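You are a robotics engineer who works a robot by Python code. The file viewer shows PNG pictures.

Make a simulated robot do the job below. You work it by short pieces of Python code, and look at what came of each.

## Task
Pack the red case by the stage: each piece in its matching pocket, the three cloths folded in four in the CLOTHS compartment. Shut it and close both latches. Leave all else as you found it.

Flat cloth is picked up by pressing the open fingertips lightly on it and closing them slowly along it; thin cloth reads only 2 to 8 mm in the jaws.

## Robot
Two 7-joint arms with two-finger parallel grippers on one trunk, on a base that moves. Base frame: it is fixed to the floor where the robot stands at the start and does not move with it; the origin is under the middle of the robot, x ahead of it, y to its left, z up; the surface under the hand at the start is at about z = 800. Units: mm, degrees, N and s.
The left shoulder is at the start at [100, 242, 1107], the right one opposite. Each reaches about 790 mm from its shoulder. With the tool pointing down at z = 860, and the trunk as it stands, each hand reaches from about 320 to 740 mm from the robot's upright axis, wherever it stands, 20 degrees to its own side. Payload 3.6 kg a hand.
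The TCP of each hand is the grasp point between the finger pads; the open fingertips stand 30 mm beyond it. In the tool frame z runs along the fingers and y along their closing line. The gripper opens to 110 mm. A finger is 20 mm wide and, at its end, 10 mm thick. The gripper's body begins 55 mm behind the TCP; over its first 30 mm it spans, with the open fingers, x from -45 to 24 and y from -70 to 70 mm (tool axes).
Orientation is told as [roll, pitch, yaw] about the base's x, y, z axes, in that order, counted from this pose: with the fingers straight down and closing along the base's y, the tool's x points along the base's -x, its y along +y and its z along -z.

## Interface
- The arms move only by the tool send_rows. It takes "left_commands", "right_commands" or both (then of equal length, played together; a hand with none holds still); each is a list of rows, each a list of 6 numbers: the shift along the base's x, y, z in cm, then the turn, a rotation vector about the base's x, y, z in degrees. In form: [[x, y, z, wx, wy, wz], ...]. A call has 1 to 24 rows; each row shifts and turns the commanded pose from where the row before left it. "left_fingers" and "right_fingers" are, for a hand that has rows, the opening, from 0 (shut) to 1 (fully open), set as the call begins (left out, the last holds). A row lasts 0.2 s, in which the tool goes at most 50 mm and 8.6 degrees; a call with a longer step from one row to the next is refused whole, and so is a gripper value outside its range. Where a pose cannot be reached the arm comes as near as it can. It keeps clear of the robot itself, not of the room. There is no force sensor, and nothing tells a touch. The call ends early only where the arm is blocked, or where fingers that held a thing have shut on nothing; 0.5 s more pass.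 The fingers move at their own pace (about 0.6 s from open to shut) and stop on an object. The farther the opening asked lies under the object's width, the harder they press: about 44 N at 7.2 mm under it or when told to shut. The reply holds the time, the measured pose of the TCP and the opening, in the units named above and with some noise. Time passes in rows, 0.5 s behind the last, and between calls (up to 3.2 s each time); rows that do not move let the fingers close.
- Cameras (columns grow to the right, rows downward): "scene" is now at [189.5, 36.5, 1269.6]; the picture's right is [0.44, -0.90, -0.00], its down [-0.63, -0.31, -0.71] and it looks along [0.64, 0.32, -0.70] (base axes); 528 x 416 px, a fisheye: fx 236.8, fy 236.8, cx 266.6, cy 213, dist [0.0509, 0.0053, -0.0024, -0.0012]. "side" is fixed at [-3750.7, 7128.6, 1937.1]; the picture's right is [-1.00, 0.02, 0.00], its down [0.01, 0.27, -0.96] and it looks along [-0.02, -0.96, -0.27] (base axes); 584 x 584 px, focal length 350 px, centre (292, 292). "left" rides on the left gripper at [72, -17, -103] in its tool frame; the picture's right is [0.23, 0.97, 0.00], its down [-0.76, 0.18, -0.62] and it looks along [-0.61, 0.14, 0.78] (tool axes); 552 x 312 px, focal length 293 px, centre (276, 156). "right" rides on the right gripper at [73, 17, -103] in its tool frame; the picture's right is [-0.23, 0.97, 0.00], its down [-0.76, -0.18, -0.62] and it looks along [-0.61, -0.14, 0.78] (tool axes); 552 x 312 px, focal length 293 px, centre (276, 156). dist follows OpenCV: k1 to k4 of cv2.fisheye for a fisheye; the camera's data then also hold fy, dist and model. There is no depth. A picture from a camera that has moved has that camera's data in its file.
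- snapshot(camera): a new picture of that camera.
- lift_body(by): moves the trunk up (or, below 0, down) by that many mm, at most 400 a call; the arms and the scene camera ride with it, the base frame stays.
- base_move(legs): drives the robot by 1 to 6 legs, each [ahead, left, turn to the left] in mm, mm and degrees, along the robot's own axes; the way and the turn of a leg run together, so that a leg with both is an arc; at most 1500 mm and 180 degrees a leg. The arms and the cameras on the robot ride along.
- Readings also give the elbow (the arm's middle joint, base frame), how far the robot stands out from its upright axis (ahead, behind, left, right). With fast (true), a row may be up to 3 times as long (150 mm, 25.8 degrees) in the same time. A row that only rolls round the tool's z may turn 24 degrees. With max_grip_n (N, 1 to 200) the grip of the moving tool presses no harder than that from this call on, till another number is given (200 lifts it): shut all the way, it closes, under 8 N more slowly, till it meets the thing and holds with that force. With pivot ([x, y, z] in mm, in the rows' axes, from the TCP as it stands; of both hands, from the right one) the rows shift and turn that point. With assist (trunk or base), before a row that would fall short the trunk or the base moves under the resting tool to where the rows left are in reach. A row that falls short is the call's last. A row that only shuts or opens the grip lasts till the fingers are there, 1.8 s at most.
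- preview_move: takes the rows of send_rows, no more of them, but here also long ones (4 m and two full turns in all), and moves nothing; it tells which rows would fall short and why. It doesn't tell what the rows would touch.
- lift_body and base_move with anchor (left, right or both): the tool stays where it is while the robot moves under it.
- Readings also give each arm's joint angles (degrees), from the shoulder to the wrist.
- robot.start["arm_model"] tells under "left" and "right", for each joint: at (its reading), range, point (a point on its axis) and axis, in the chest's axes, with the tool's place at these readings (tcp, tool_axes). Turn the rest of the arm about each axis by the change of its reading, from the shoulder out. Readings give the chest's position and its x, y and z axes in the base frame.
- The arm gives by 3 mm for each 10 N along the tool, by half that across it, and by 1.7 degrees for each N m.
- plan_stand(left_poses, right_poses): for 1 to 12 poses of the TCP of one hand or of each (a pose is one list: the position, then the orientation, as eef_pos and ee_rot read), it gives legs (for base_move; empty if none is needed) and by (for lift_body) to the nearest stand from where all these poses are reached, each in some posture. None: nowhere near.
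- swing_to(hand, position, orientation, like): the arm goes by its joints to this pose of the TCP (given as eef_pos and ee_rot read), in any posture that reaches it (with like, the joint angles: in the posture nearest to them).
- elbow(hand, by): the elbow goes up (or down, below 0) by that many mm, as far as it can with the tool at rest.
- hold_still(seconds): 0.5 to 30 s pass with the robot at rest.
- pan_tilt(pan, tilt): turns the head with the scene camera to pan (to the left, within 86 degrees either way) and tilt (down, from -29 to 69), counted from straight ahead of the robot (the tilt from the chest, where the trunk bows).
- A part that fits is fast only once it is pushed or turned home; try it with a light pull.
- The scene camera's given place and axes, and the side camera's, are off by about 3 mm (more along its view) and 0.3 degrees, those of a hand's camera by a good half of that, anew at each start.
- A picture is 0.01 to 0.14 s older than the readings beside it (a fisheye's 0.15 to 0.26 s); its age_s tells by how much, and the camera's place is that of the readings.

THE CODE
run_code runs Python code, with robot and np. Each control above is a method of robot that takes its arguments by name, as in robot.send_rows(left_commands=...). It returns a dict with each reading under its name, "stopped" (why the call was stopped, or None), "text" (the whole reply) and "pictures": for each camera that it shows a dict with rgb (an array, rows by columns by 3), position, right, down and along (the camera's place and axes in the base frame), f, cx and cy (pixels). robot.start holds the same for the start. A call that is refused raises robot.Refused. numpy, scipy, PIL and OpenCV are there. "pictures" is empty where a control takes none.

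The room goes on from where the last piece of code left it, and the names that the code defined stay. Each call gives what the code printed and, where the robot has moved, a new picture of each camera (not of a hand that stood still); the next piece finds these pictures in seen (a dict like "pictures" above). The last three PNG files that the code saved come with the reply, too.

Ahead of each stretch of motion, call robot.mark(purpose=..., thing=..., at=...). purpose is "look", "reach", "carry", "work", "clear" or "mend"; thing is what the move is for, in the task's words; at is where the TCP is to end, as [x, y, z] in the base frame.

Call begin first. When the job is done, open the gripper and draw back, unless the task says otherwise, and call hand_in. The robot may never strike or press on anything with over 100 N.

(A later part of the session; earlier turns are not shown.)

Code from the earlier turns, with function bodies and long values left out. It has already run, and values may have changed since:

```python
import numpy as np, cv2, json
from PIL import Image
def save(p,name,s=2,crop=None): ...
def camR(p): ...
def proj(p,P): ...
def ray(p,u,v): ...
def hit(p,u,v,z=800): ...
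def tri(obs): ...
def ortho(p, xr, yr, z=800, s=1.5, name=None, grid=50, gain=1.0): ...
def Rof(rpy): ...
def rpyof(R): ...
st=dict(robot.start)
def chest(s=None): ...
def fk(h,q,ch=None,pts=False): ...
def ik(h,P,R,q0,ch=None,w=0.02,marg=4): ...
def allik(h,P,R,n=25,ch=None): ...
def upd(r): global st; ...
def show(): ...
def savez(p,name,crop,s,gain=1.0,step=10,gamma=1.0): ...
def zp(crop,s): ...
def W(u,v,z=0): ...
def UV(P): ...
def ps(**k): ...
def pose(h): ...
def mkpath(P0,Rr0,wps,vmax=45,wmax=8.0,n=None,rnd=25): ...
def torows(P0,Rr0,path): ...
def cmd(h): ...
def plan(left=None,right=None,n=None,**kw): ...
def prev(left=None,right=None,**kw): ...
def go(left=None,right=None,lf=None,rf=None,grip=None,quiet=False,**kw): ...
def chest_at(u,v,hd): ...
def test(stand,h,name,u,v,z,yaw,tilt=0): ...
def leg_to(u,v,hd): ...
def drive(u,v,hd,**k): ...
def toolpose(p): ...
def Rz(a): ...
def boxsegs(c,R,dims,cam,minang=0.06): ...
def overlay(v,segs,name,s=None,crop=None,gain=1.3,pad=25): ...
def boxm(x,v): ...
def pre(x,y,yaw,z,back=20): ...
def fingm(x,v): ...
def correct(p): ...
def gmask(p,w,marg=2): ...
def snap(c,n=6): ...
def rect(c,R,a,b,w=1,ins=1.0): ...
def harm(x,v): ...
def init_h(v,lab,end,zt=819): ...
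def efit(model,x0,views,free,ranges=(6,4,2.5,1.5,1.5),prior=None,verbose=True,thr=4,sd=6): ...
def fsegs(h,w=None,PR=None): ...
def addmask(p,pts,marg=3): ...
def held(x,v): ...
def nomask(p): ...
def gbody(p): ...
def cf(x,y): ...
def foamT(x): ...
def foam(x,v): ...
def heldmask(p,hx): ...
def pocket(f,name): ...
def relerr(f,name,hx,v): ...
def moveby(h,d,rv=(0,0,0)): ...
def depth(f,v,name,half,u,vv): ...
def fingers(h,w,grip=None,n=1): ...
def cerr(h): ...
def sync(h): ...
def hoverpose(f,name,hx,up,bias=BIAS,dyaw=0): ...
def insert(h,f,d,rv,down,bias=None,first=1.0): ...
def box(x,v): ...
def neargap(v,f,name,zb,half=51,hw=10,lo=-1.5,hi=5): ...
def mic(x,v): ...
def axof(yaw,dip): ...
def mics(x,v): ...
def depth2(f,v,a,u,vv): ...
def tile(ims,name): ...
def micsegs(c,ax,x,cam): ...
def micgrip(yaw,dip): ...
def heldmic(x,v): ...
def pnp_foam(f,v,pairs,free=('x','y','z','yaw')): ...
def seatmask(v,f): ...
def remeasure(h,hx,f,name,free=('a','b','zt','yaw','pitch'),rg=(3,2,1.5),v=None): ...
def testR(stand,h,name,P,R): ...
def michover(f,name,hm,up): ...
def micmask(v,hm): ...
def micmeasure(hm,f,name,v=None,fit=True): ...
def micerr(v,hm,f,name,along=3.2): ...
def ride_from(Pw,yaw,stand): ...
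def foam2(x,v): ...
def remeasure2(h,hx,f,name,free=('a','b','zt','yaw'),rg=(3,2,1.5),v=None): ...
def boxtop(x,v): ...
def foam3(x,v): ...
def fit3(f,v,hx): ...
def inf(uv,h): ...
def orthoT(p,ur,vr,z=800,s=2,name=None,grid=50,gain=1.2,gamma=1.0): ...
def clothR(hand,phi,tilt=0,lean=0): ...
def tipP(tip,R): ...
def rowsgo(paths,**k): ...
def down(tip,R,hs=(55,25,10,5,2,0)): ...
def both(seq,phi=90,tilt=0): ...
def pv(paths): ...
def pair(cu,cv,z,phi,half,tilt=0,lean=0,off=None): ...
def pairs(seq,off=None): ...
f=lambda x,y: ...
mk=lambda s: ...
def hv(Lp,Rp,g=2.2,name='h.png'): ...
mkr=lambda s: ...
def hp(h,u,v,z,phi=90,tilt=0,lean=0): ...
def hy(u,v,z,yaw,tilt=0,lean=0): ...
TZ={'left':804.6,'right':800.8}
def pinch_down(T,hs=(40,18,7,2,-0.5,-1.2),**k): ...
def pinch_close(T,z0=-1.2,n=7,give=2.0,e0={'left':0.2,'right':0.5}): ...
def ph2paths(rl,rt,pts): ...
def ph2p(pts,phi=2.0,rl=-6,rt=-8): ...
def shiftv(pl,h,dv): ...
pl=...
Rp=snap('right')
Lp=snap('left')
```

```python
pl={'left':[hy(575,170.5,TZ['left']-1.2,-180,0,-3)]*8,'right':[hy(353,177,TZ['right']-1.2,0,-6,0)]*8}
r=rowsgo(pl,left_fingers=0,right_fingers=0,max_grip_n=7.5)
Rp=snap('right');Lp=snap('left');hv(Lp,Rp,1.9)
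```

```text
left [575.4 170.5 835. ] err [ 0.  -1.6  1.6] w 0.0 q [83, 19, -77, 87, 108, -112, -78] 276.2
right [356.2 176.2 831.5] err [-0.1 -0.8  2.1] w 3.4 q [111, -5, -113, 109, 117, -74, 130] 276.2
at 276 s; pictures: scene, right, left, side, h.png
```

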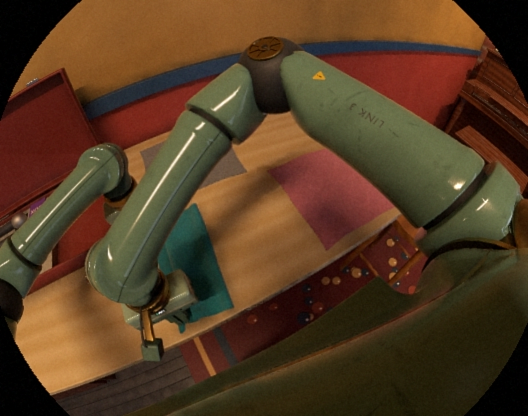

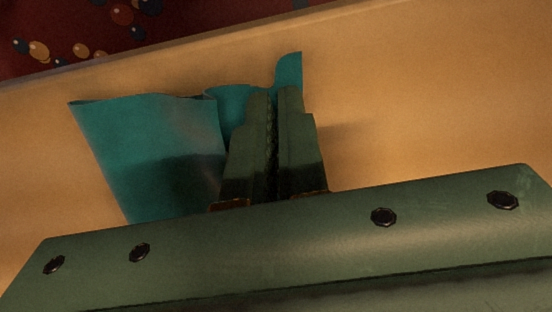

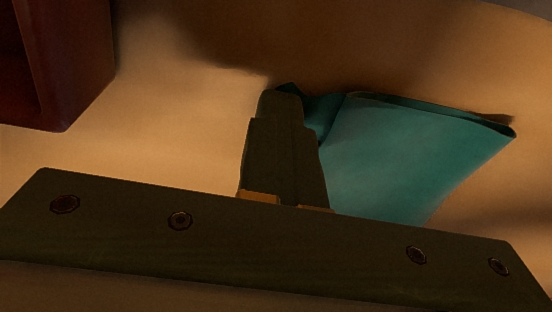

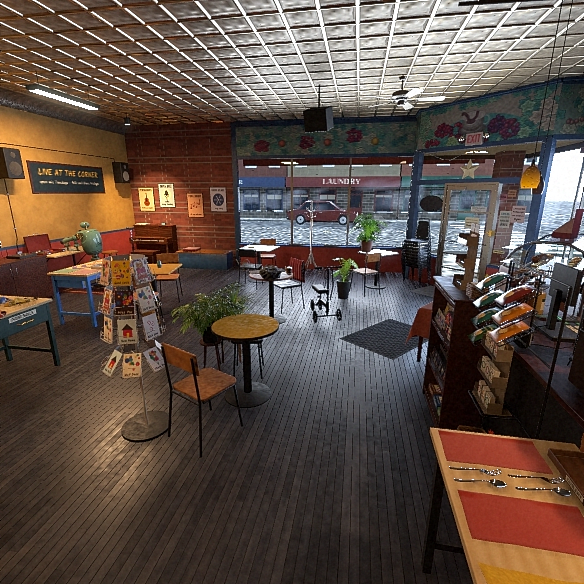

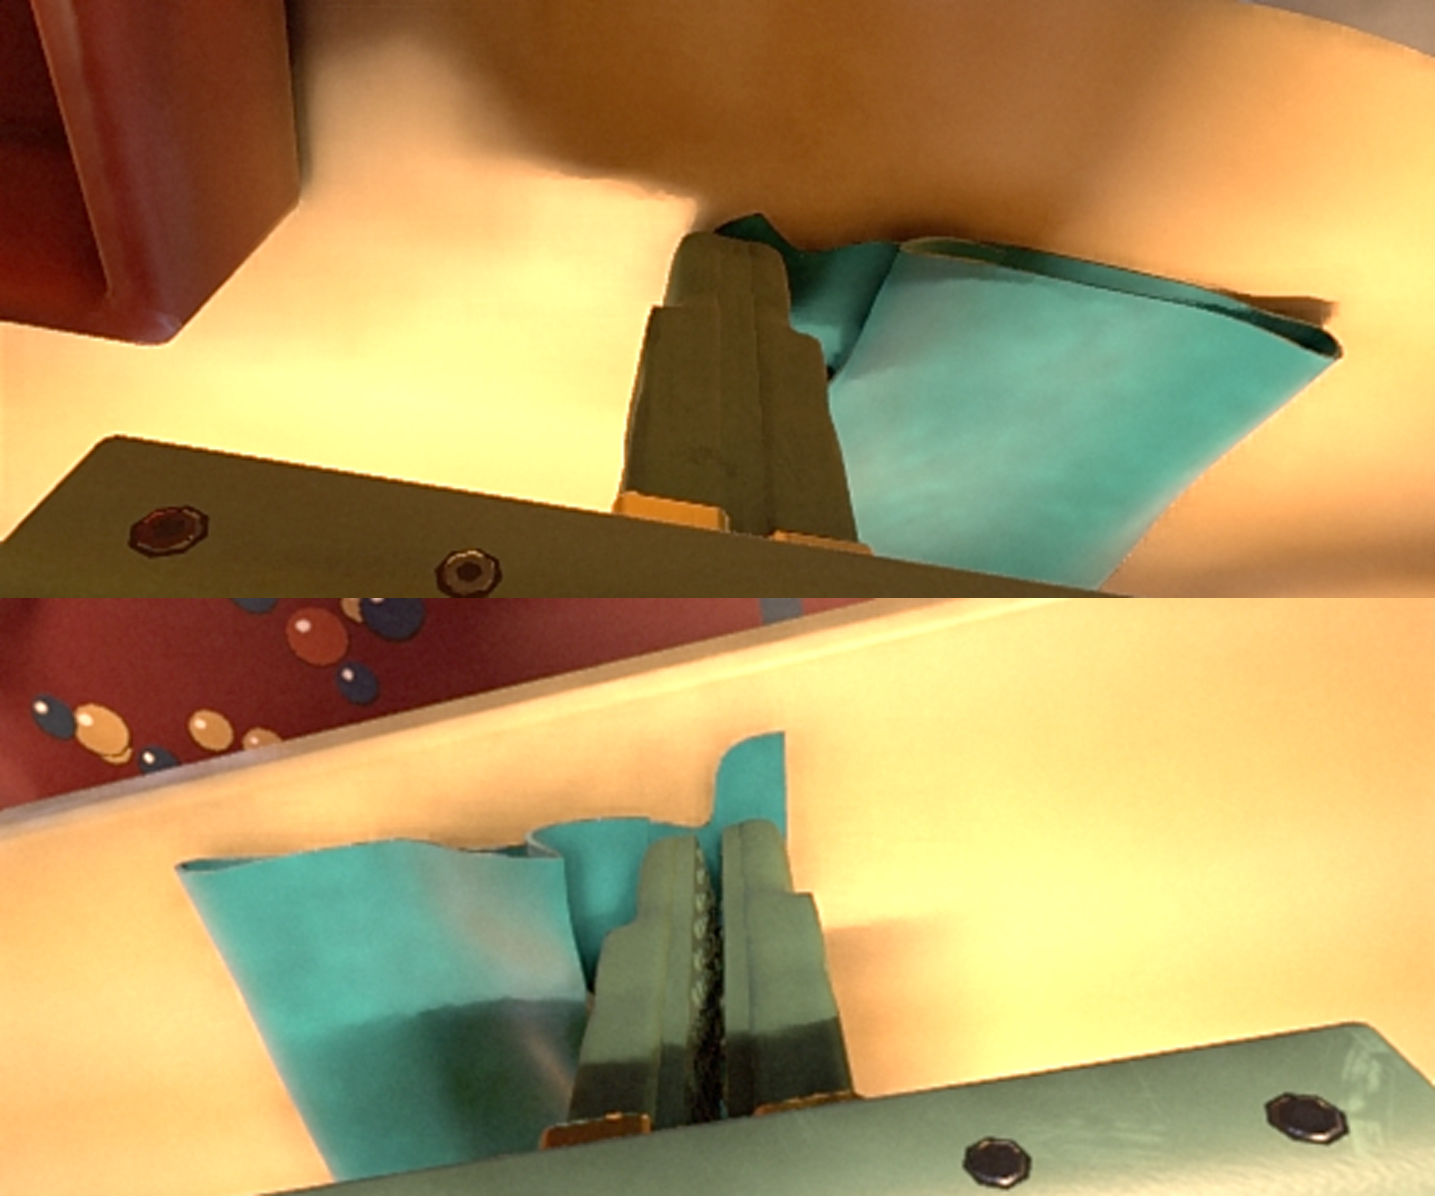

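```python
pl={'left':[hy(575,170.5,TZ['left']+z,-180,0,-3) for z in(0,3,14,28)],'right':[hy(353,177,TZ['right']+z,0,-6,0) for z in(0,3,14,28)]}
r=rowsgo(pl,left_fingers=0,right_fingers=0,max_grip_n=20)
Rp=snap('right');Lp=snap('left');hv(Lp,Rp,1.9)
```

```text
left [576.2 170.4 862.4] err [ 0.8 -1.9 -0.2] w 0.0 q [86, 20, -77, 88, 113, -115, -76] 277.6
right [356.3 176.1 859. ] err [ 0.  -0.9  0.4] w 1.5 q [115, -5, -111, 110, 122, -75, 130] 277.6
at 278 s; pictures: scene, right, left, side, h.png
```

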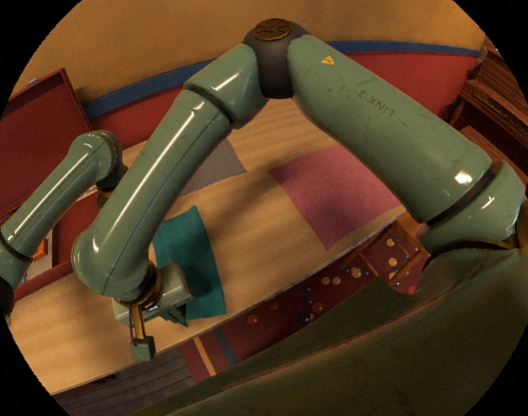

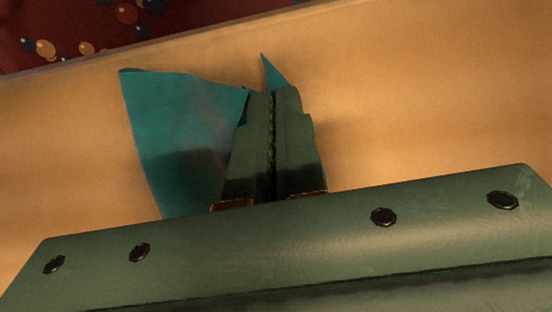

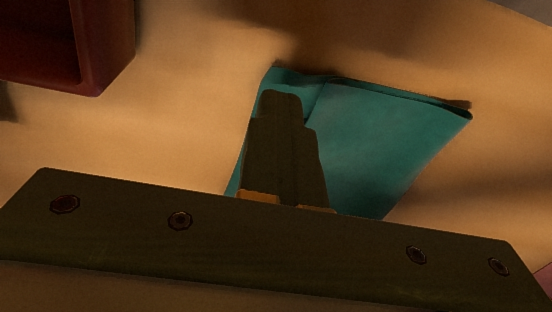

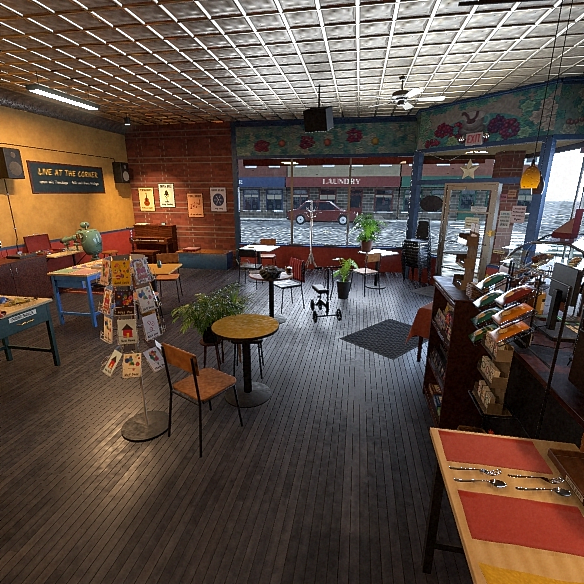

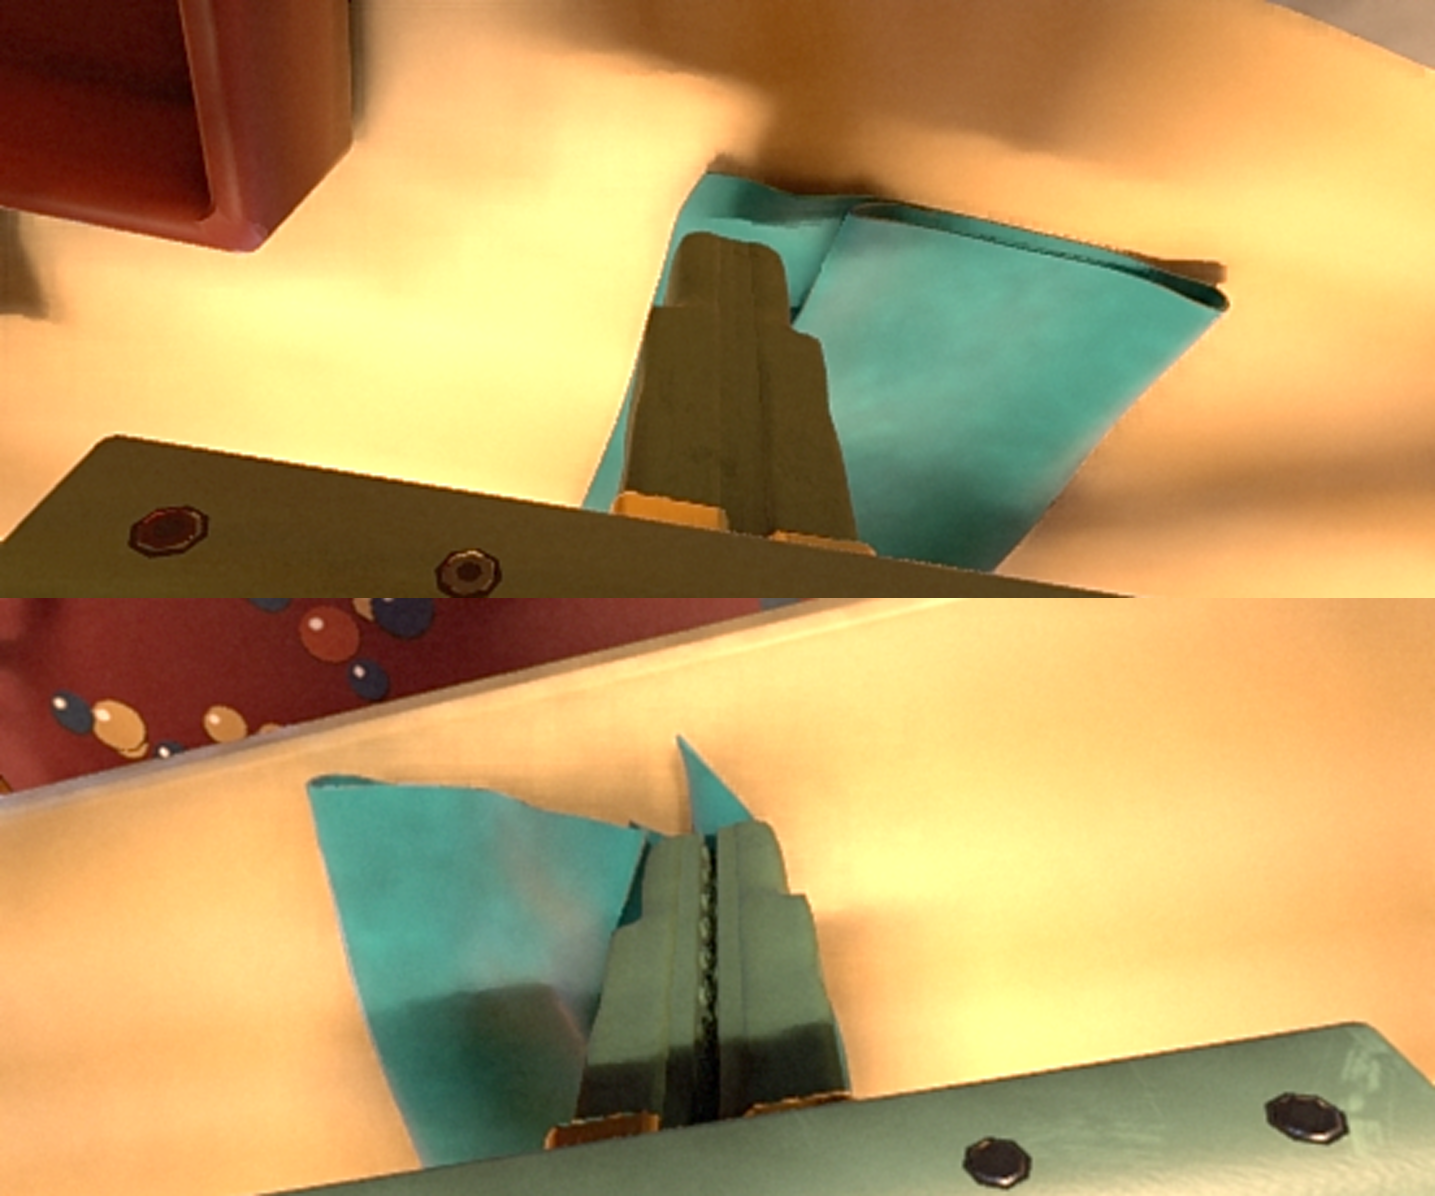

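```python
orthoT(Lp,(500,620),(100,220),z=805,s=8,grid=10,gain=2.2,name='a.png')
```

```text
at 278 s; pictures: a.png
```

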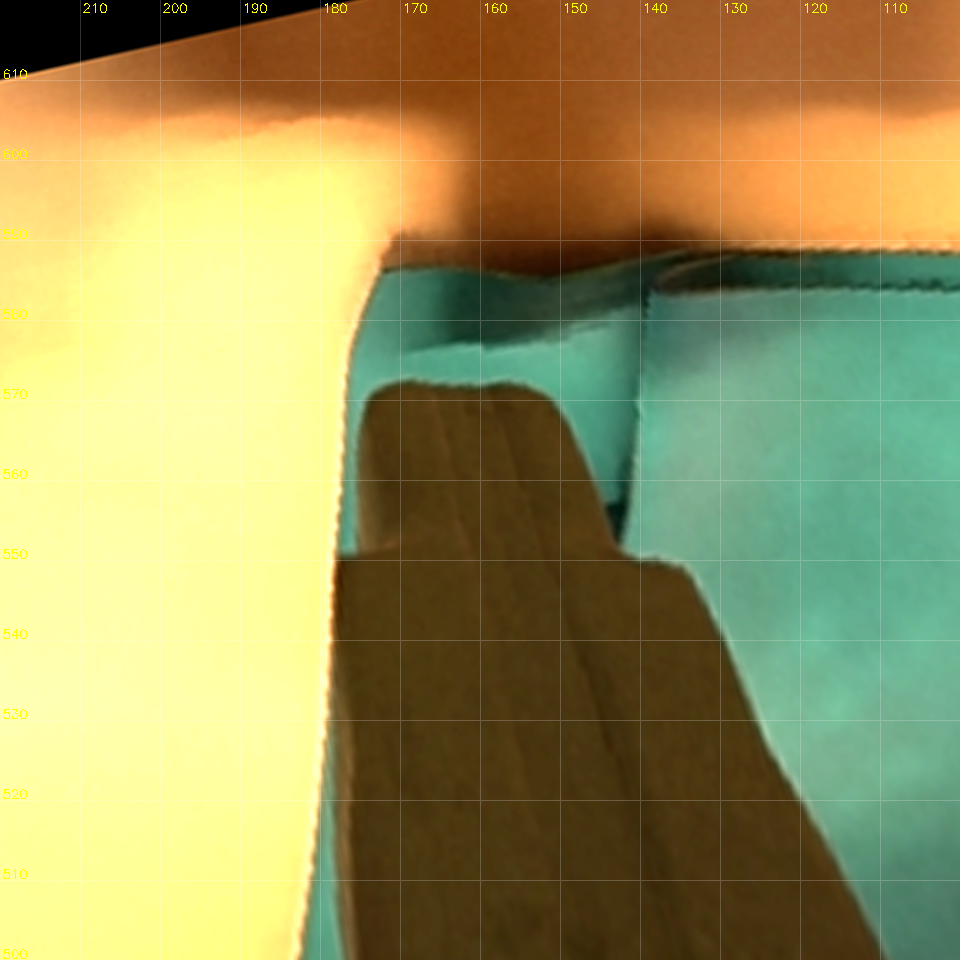

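```python
r=rowsgo({'left':[hy(570,167,TZ['left']+z,-180,0,-4) for z in(14,5,1,0)]},left_fingers=3/110)
r=rowsgo({'left':[hy(570,167,TZ['left']+z,-180,0,-4) for z in(0.6,1.0)]},left_fingers=34/110)
Lp=snap('left');savez(Lp,'h.png',(150,30,450,210),5,2.4,step=10,gamma=.8)
```

```text
left [569.9 167.6 835.6] err [-0.4 -1.5  1.1] w 2.0 q [82, 20, -77, 89, 108, -112, -78] 279.0
left [570.7 167.4 836.3] err [ 0.3 -1.8  0.8] w 33.8 q [82, 20, -77, 89, 108, -112, -78] 279.8
at 280 s; pictures: scene, left, side, h.png
```

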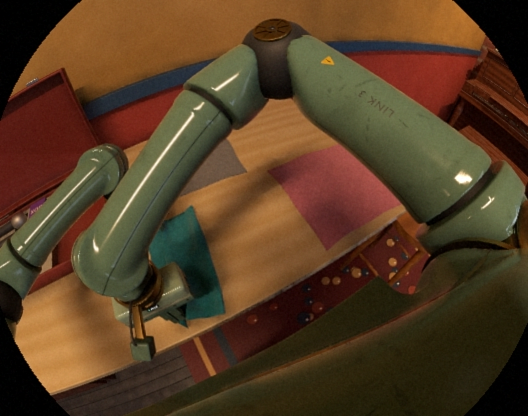

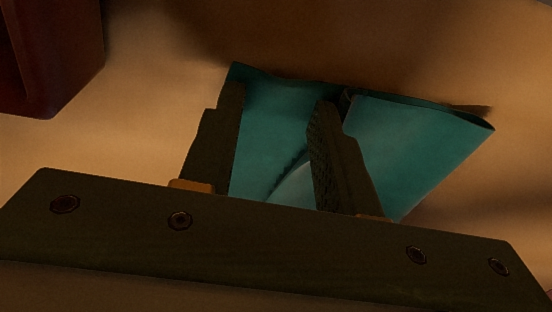

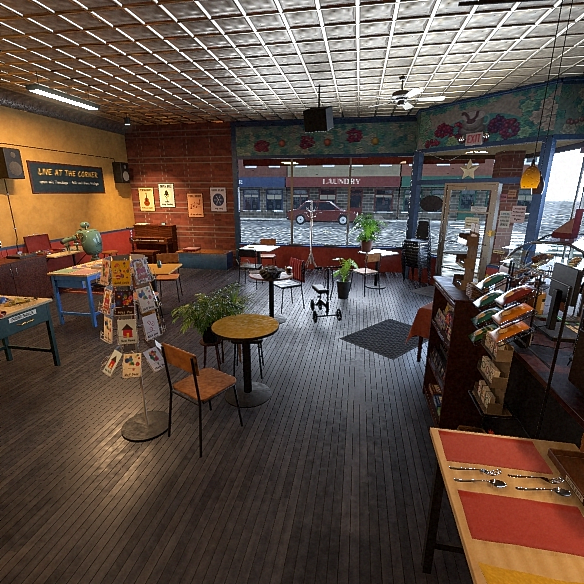

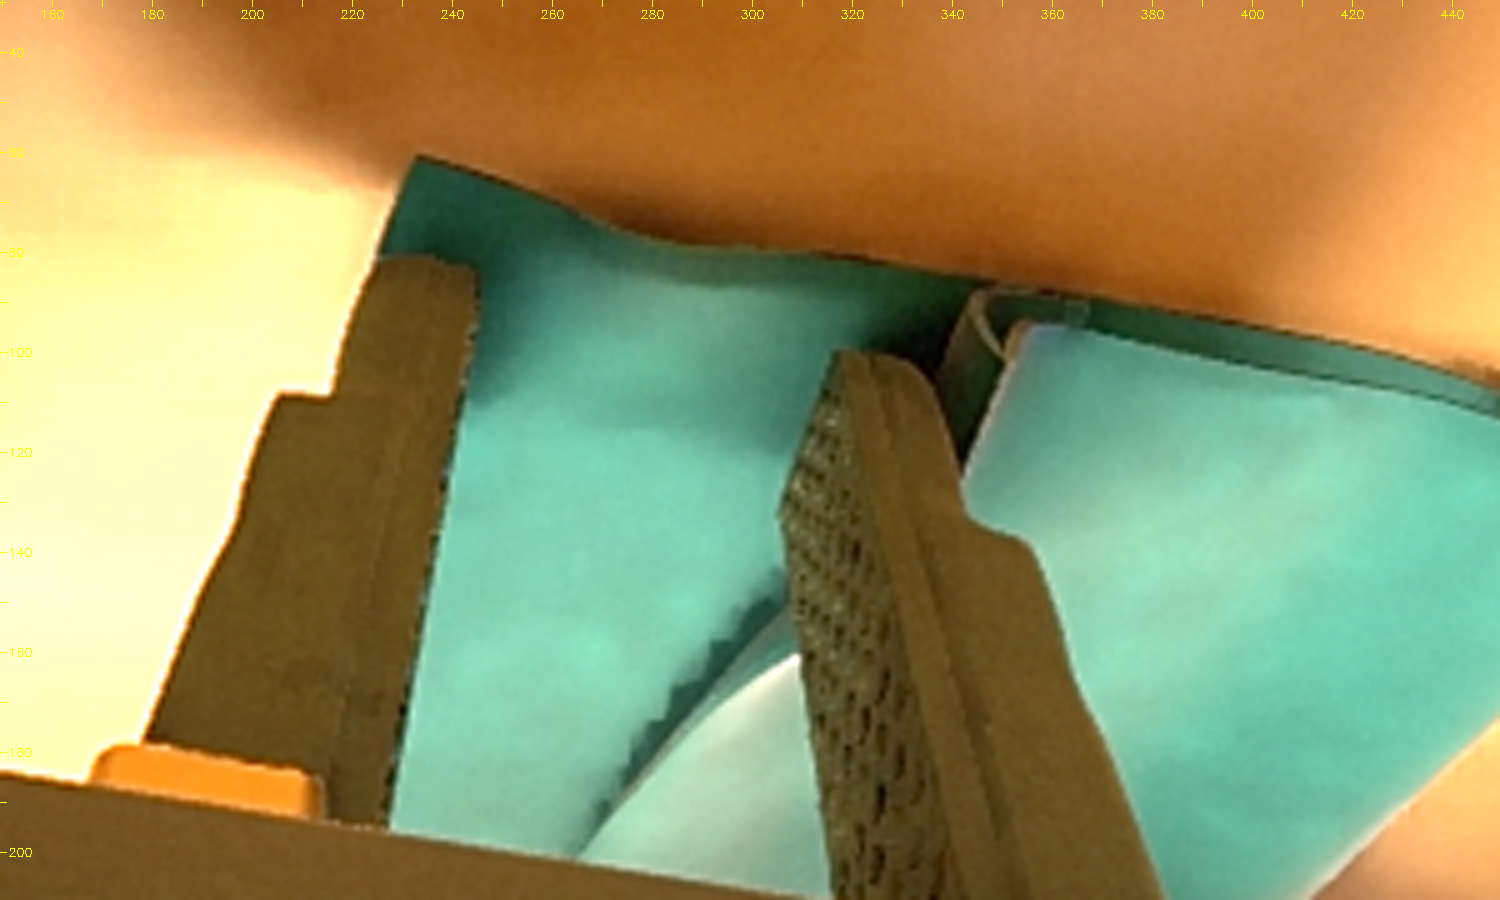

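```python
r=rowsgo({'left':[hy(570,167,TZ['left']+z,-180,0,0) for z in(-0.5,-1.5)]})
r=rowsgo({'left':[hy(570,167,TZ['left']-1.5,-180,0,0)]*9},left_fingers=0,max_grip_n=7.5)
Lp=snap('left');savez(Lp,'h.png',(150,30,450,210),5,2.4,step=10,gamma=.8);print(st['right_grip_width'])
```

```text
left [570.2 165.6 835.2] err [-0.1 -1.4  2.1] w 34.0 q [84, 18, -80, 87, 110, -114, -75] 280.5
left [570.3 165.9 835. ] err [ 0.  -1.1  1.9] w 2.6 q [84, 18, -80, 87, 110, -114, -75] 284.5
1.5
at 285 s; pictures: scene, left, side, h.png
```

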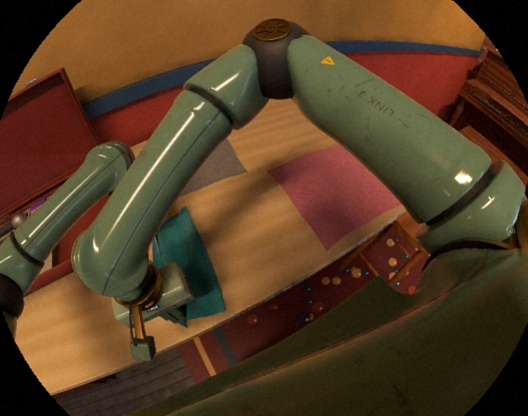

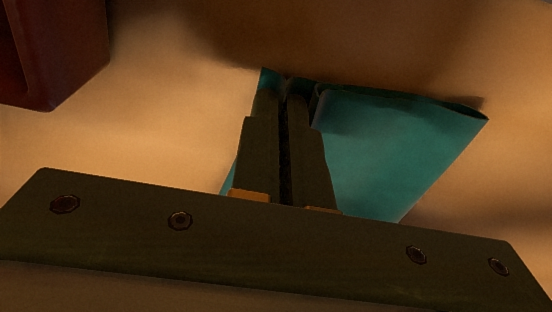

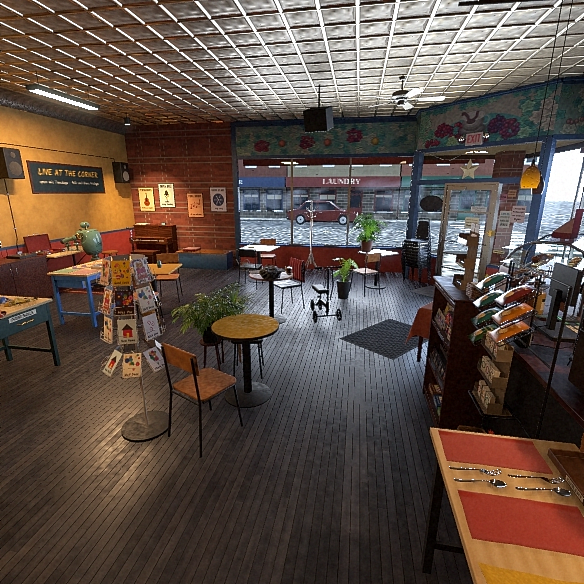

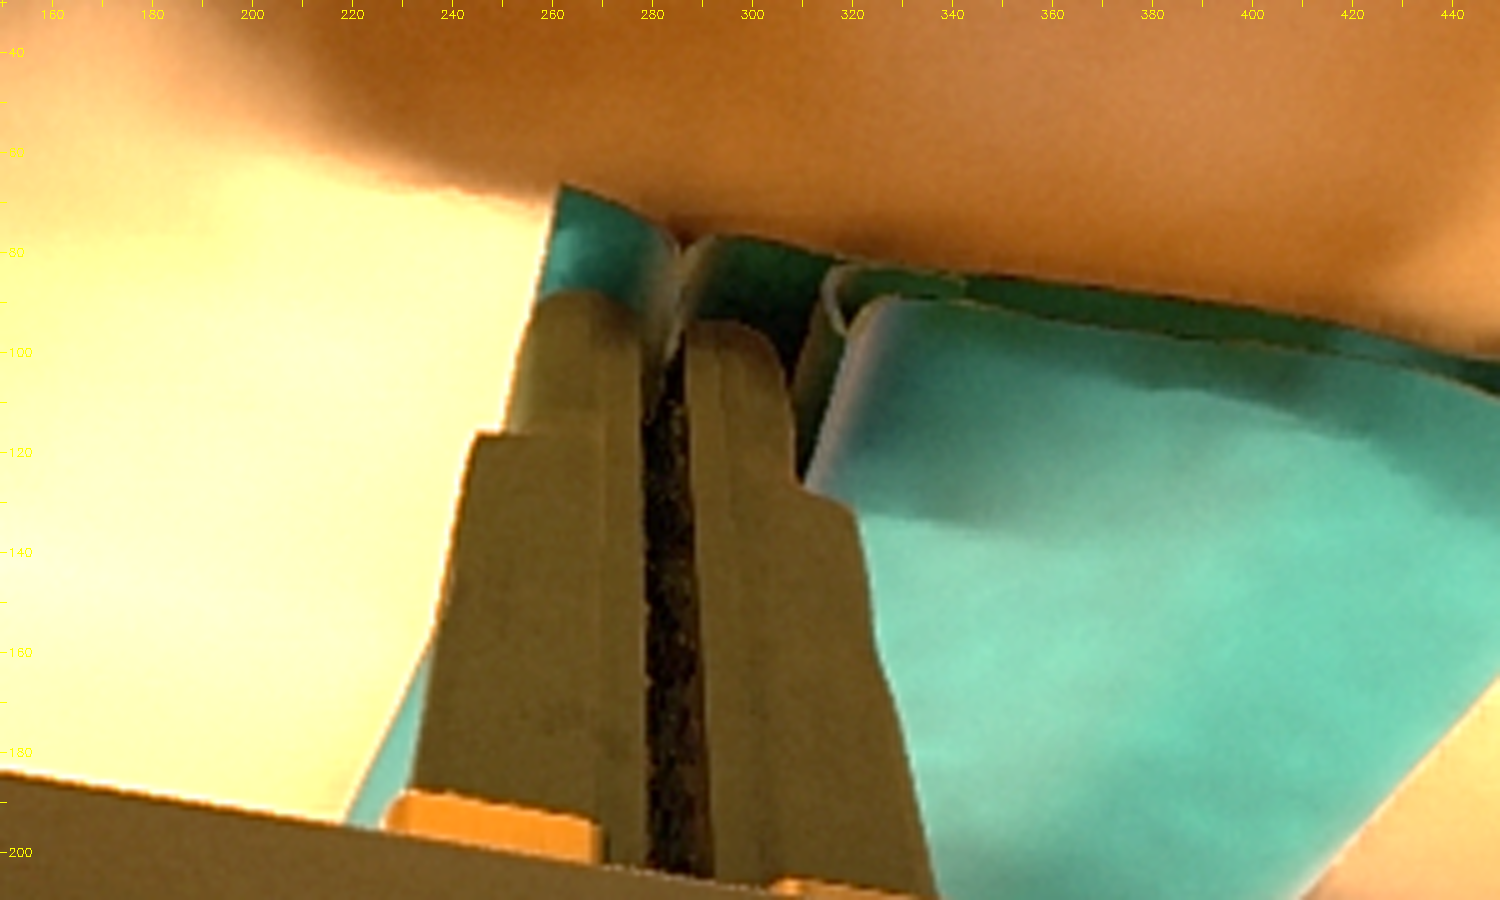

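```python
def pr2(u,v,h,l,phi=0,half=109.5,rt=-6,rl=None):
    d=pair(u,v,h,phi,half,0,l);d['right']=pair(u,v,h,phi,half,rt,l if rl is None else rl)['right'];return d
def prs(seq,**k):
    L=[pr2(*s,**k) for s in seq];return {h:[l[h] for l in L] for h in('left','right')}
w=prs([(463,168,40,0),(470,160,140,4),(482,195,268,10)])
w['left'][0]=hy(572,166,TZ['left']+30,-180)
robot.mark(purpose='mend',thing='teal cloth',at=[float(x) for x in W(482,195,1100)])
if 'short' not in prev(**w,vmax=32): r=go(**w,vmax=32,lf=0,rf=0,grip=20)
S=snap('scene');Rp=snap('right');Lp=snap('left');hv(Lp,Rp,1.9)
```

```text
11 every row is in reach
left [617.4, 67.6, 1102.8] [-10.1, 0.0, 168.5] err [ 0.1 -1.5  0.7] w 2.4 q [125, 12, -90, 71, 159, -142, -66] t 287.2
right [405.0, 110.5, 1099.0] [10.1, 6.0, -10.5] err [-0.7 -1.3  0.8] w 1.5 q [136, 6, -89, 103, 155, -91, 123] t 287.2
at 287 s; pictures: scene, right, left, side, h.png
```

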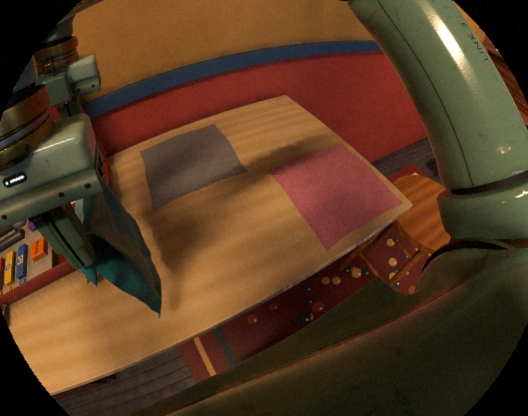

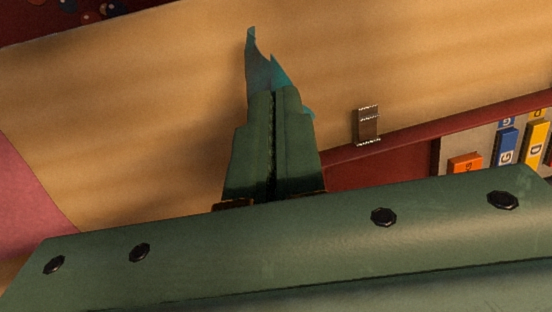

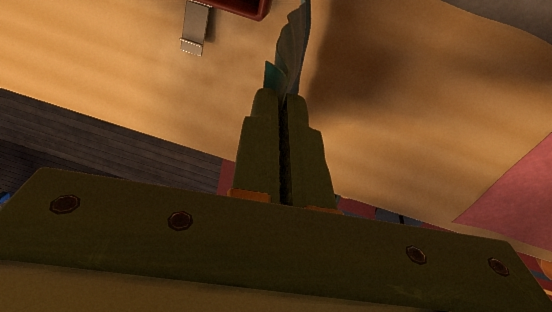

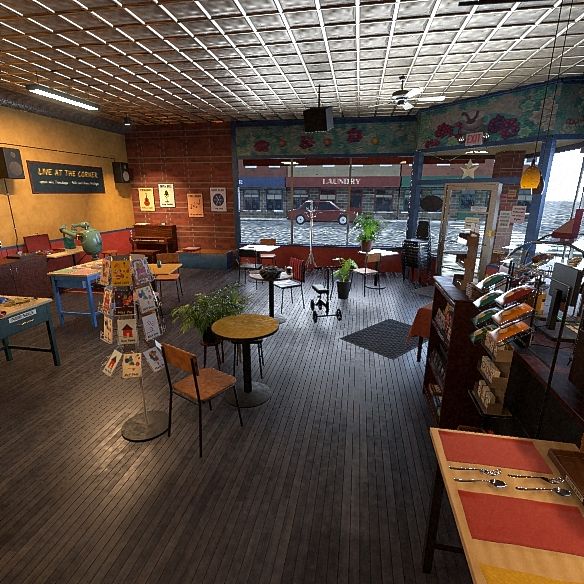

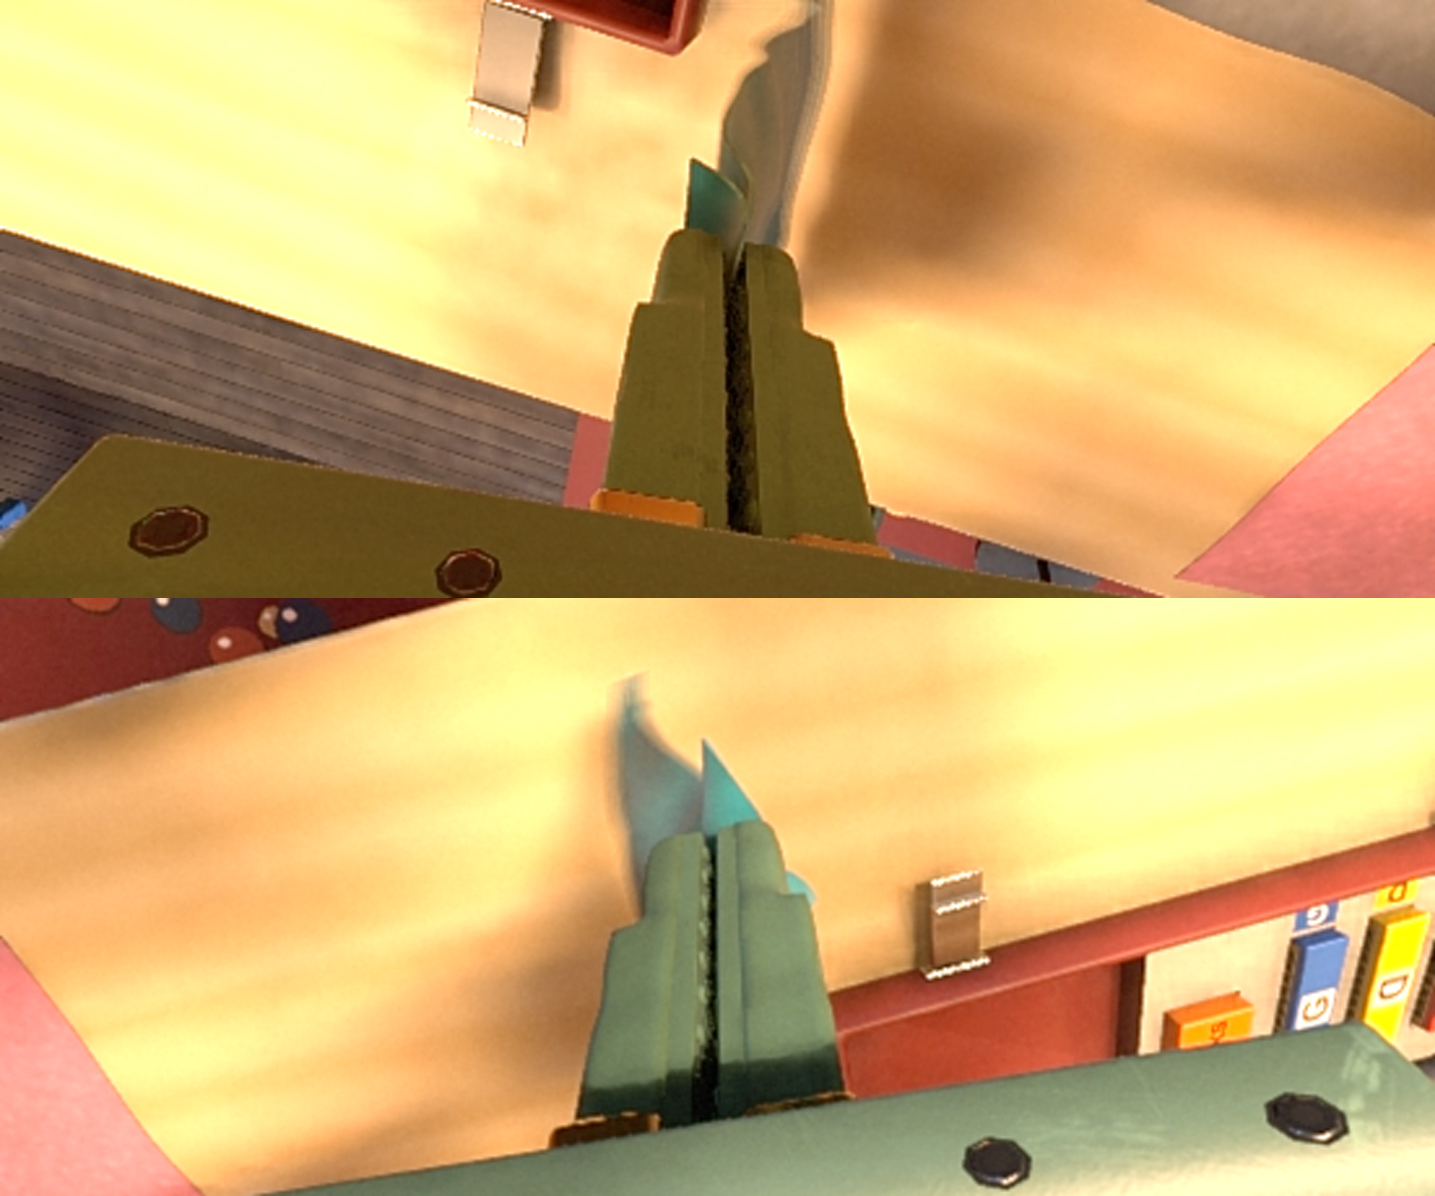

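```python
def raise_r(pl,dz):
    n=len(pl['right']);pl['right']=[(P+[0,0,dz*min(1,(i+1)/2)],R) for i,(P,R) in enumerate(pl['right'])];return pl
ph1=[(484,v,h,l) for v,h,l in((203,254,10),(205,238,9),(198,222,8),(180,203,8),(156,181,7),(130,158,6),(104,136,4),(82,118,2),(66,107,0),(60,104,0))]
PL=raise_r(prs(ph1),10)
robot.mark(purpose='work',thing='teal cloth, first fold',at=[float(x) for x in W(482,145,845)])
if pv(PL): r=rowsgo(PL)
S=snap('scene');Rp=snap('right');Lp=snap('left')
def two(Lp,Rp,vr=(20,240),ul=(330,640),ur=(310,620),dz=0,s=3.5):
    a=orthoT(Lp,ul,vr,z=804+dz,s=s,grid=20,gain=1.8);b=orthoT(Rp,ur,vr,z=800.5+dz,s=s,grid=20,gain=1.8)
    Image.fromarray(np.hstack([a,b])).save('a.png')
two(Lp,Rp);orthoT(S,(320,660),(-40,260),z=803,s=3,grid=20,name='sc.png',gain=1.5)
```

```text
every row is in reach
left [593.8  58.3 938.8] err [-0.1 -1.7  0.2] w 2.4 q [99, -3, -81, 64, 124, -120, -73] 290.0
right [377.3  58.8 944.7] err [-0.5 -1.1  0.1] w 1.5 q [124, 21, -105, 127, 132, -85, 124] 290.0
at 290 s; pictures: scene, right, left, side, a.png, sc.png
```

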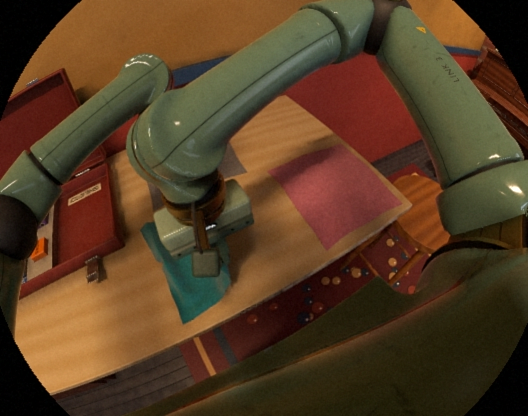

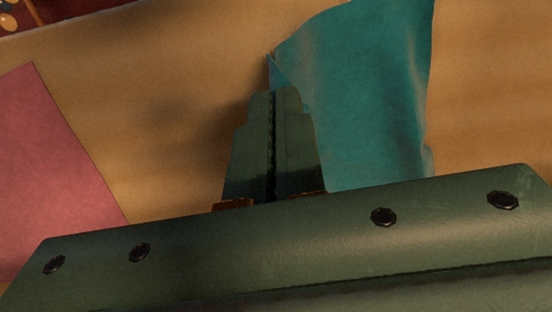

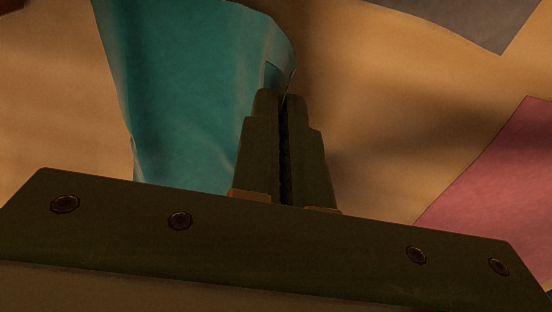

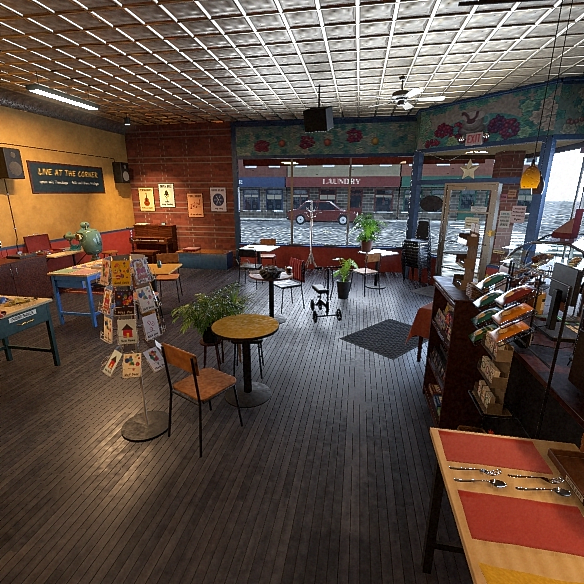

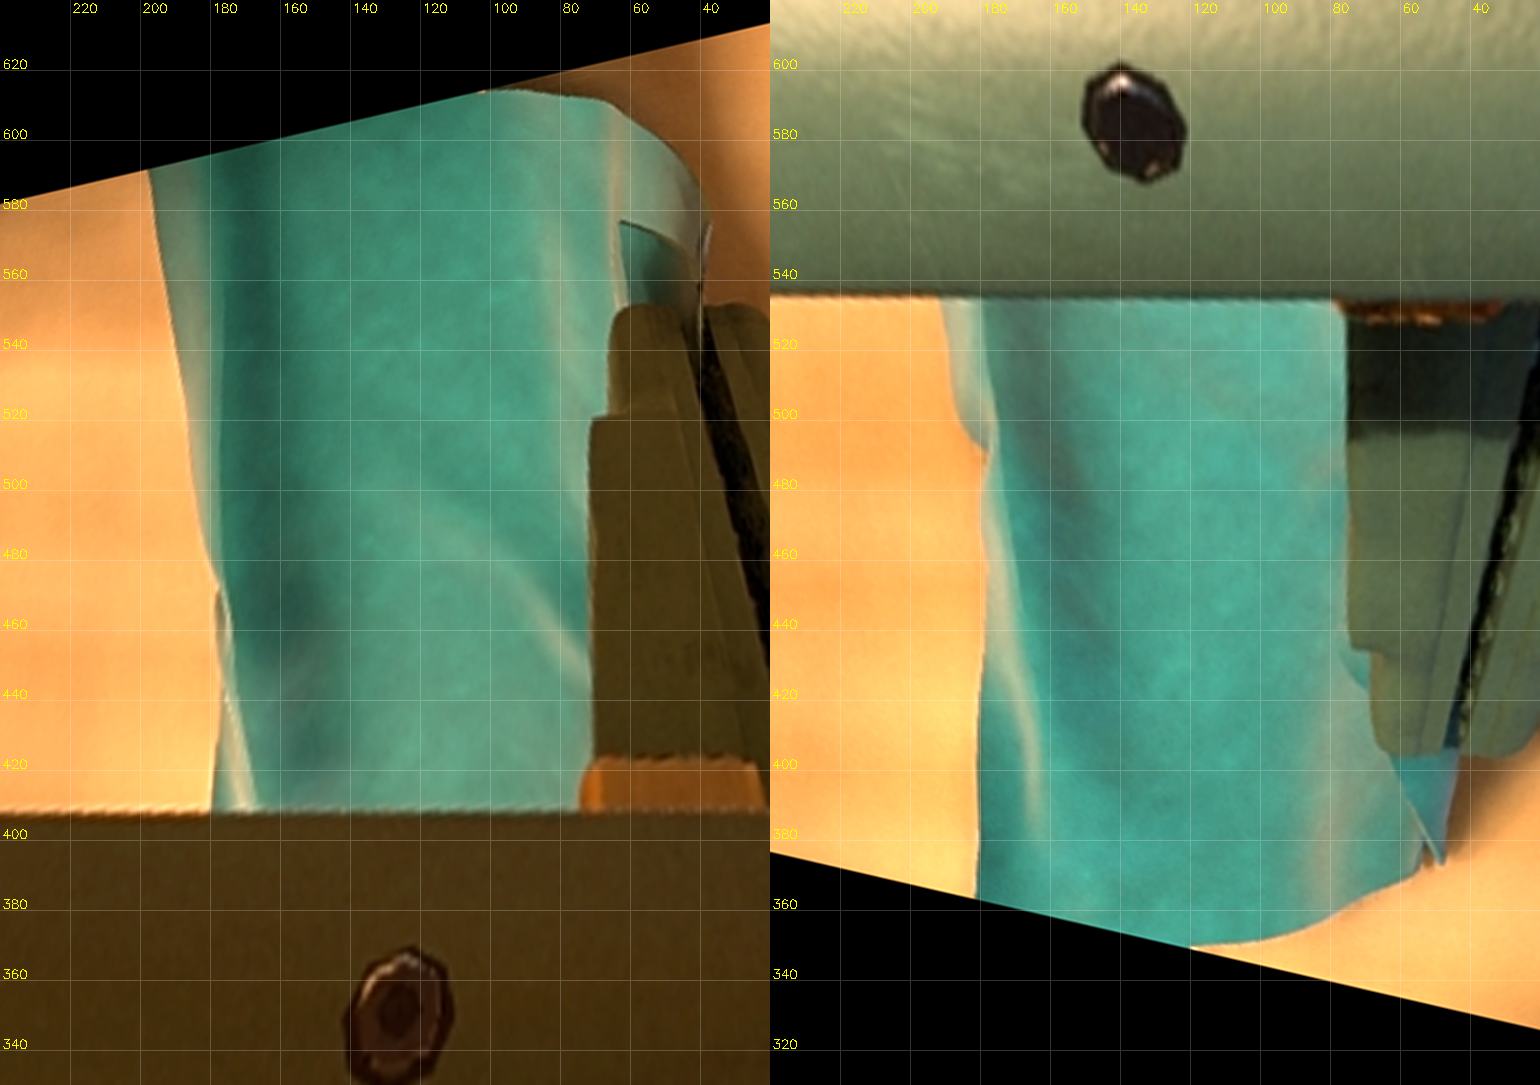

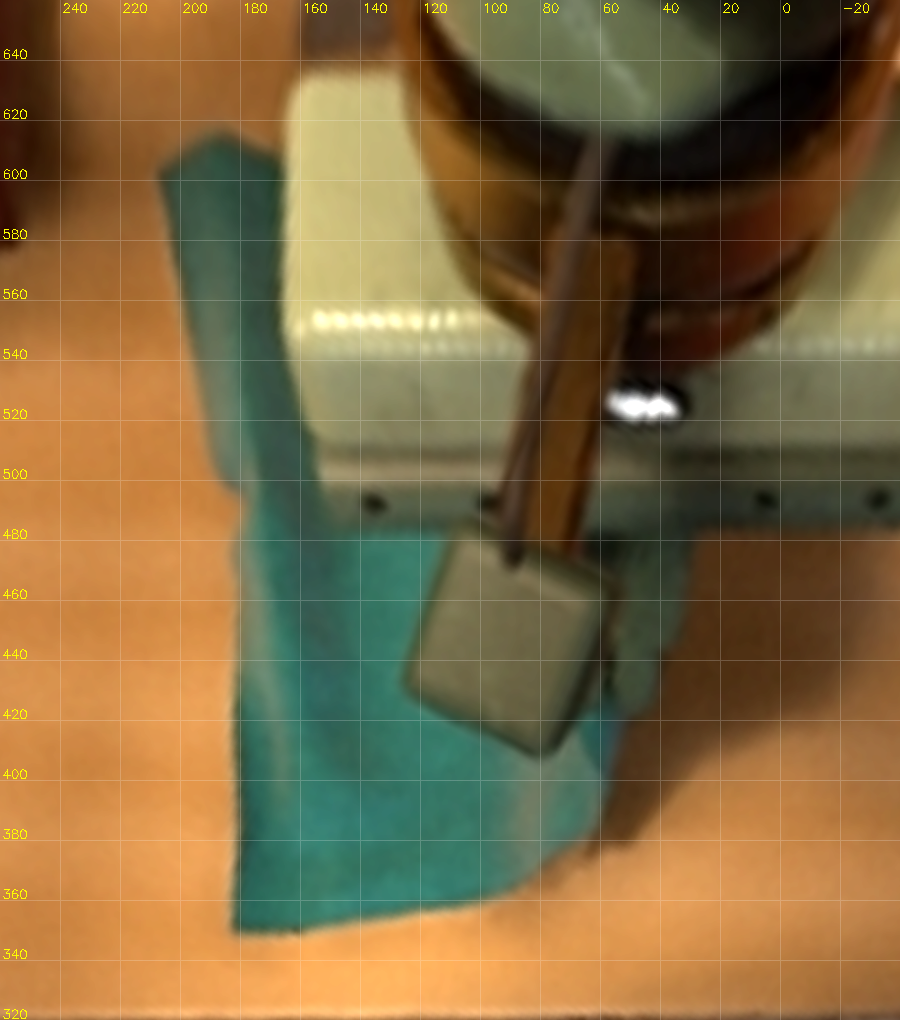

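```python
PL=prs([(484,v,h,l) for v,h,l in((48,102,-1),(30,98,-3),(12,96,-5),(2,96,-6))],rl=0)
PL['right']=[(P+[0,0,10],R) for P,R in PL['right']]
if pv(PL): r=rowsgo(PL)
S=snap('scene');Rp=snap('right');Lp=snap('left')
two(Lp,Rp,(-20,200));orthoT(S,(320,660),(-40,260),z=803,s=3,grid=20,name='sc.png',gain=1.5)
```

```text
every row is in reach
left [594.5   3.5 931.1] err [ 0.7 -1.8  0.7] w 2.4 q [97, -10, -77, 55, 117, -113, -78] 291.4
right [3.779e+02 5.000e-01 9.372e+02] err [-0.1 -1.5  0.6] w 1.5 q [124, 33, -107, 134, 131, -87, 121] 291.4
at 292 s; pictures: scene, right, left, side, a.png, sc.png
```

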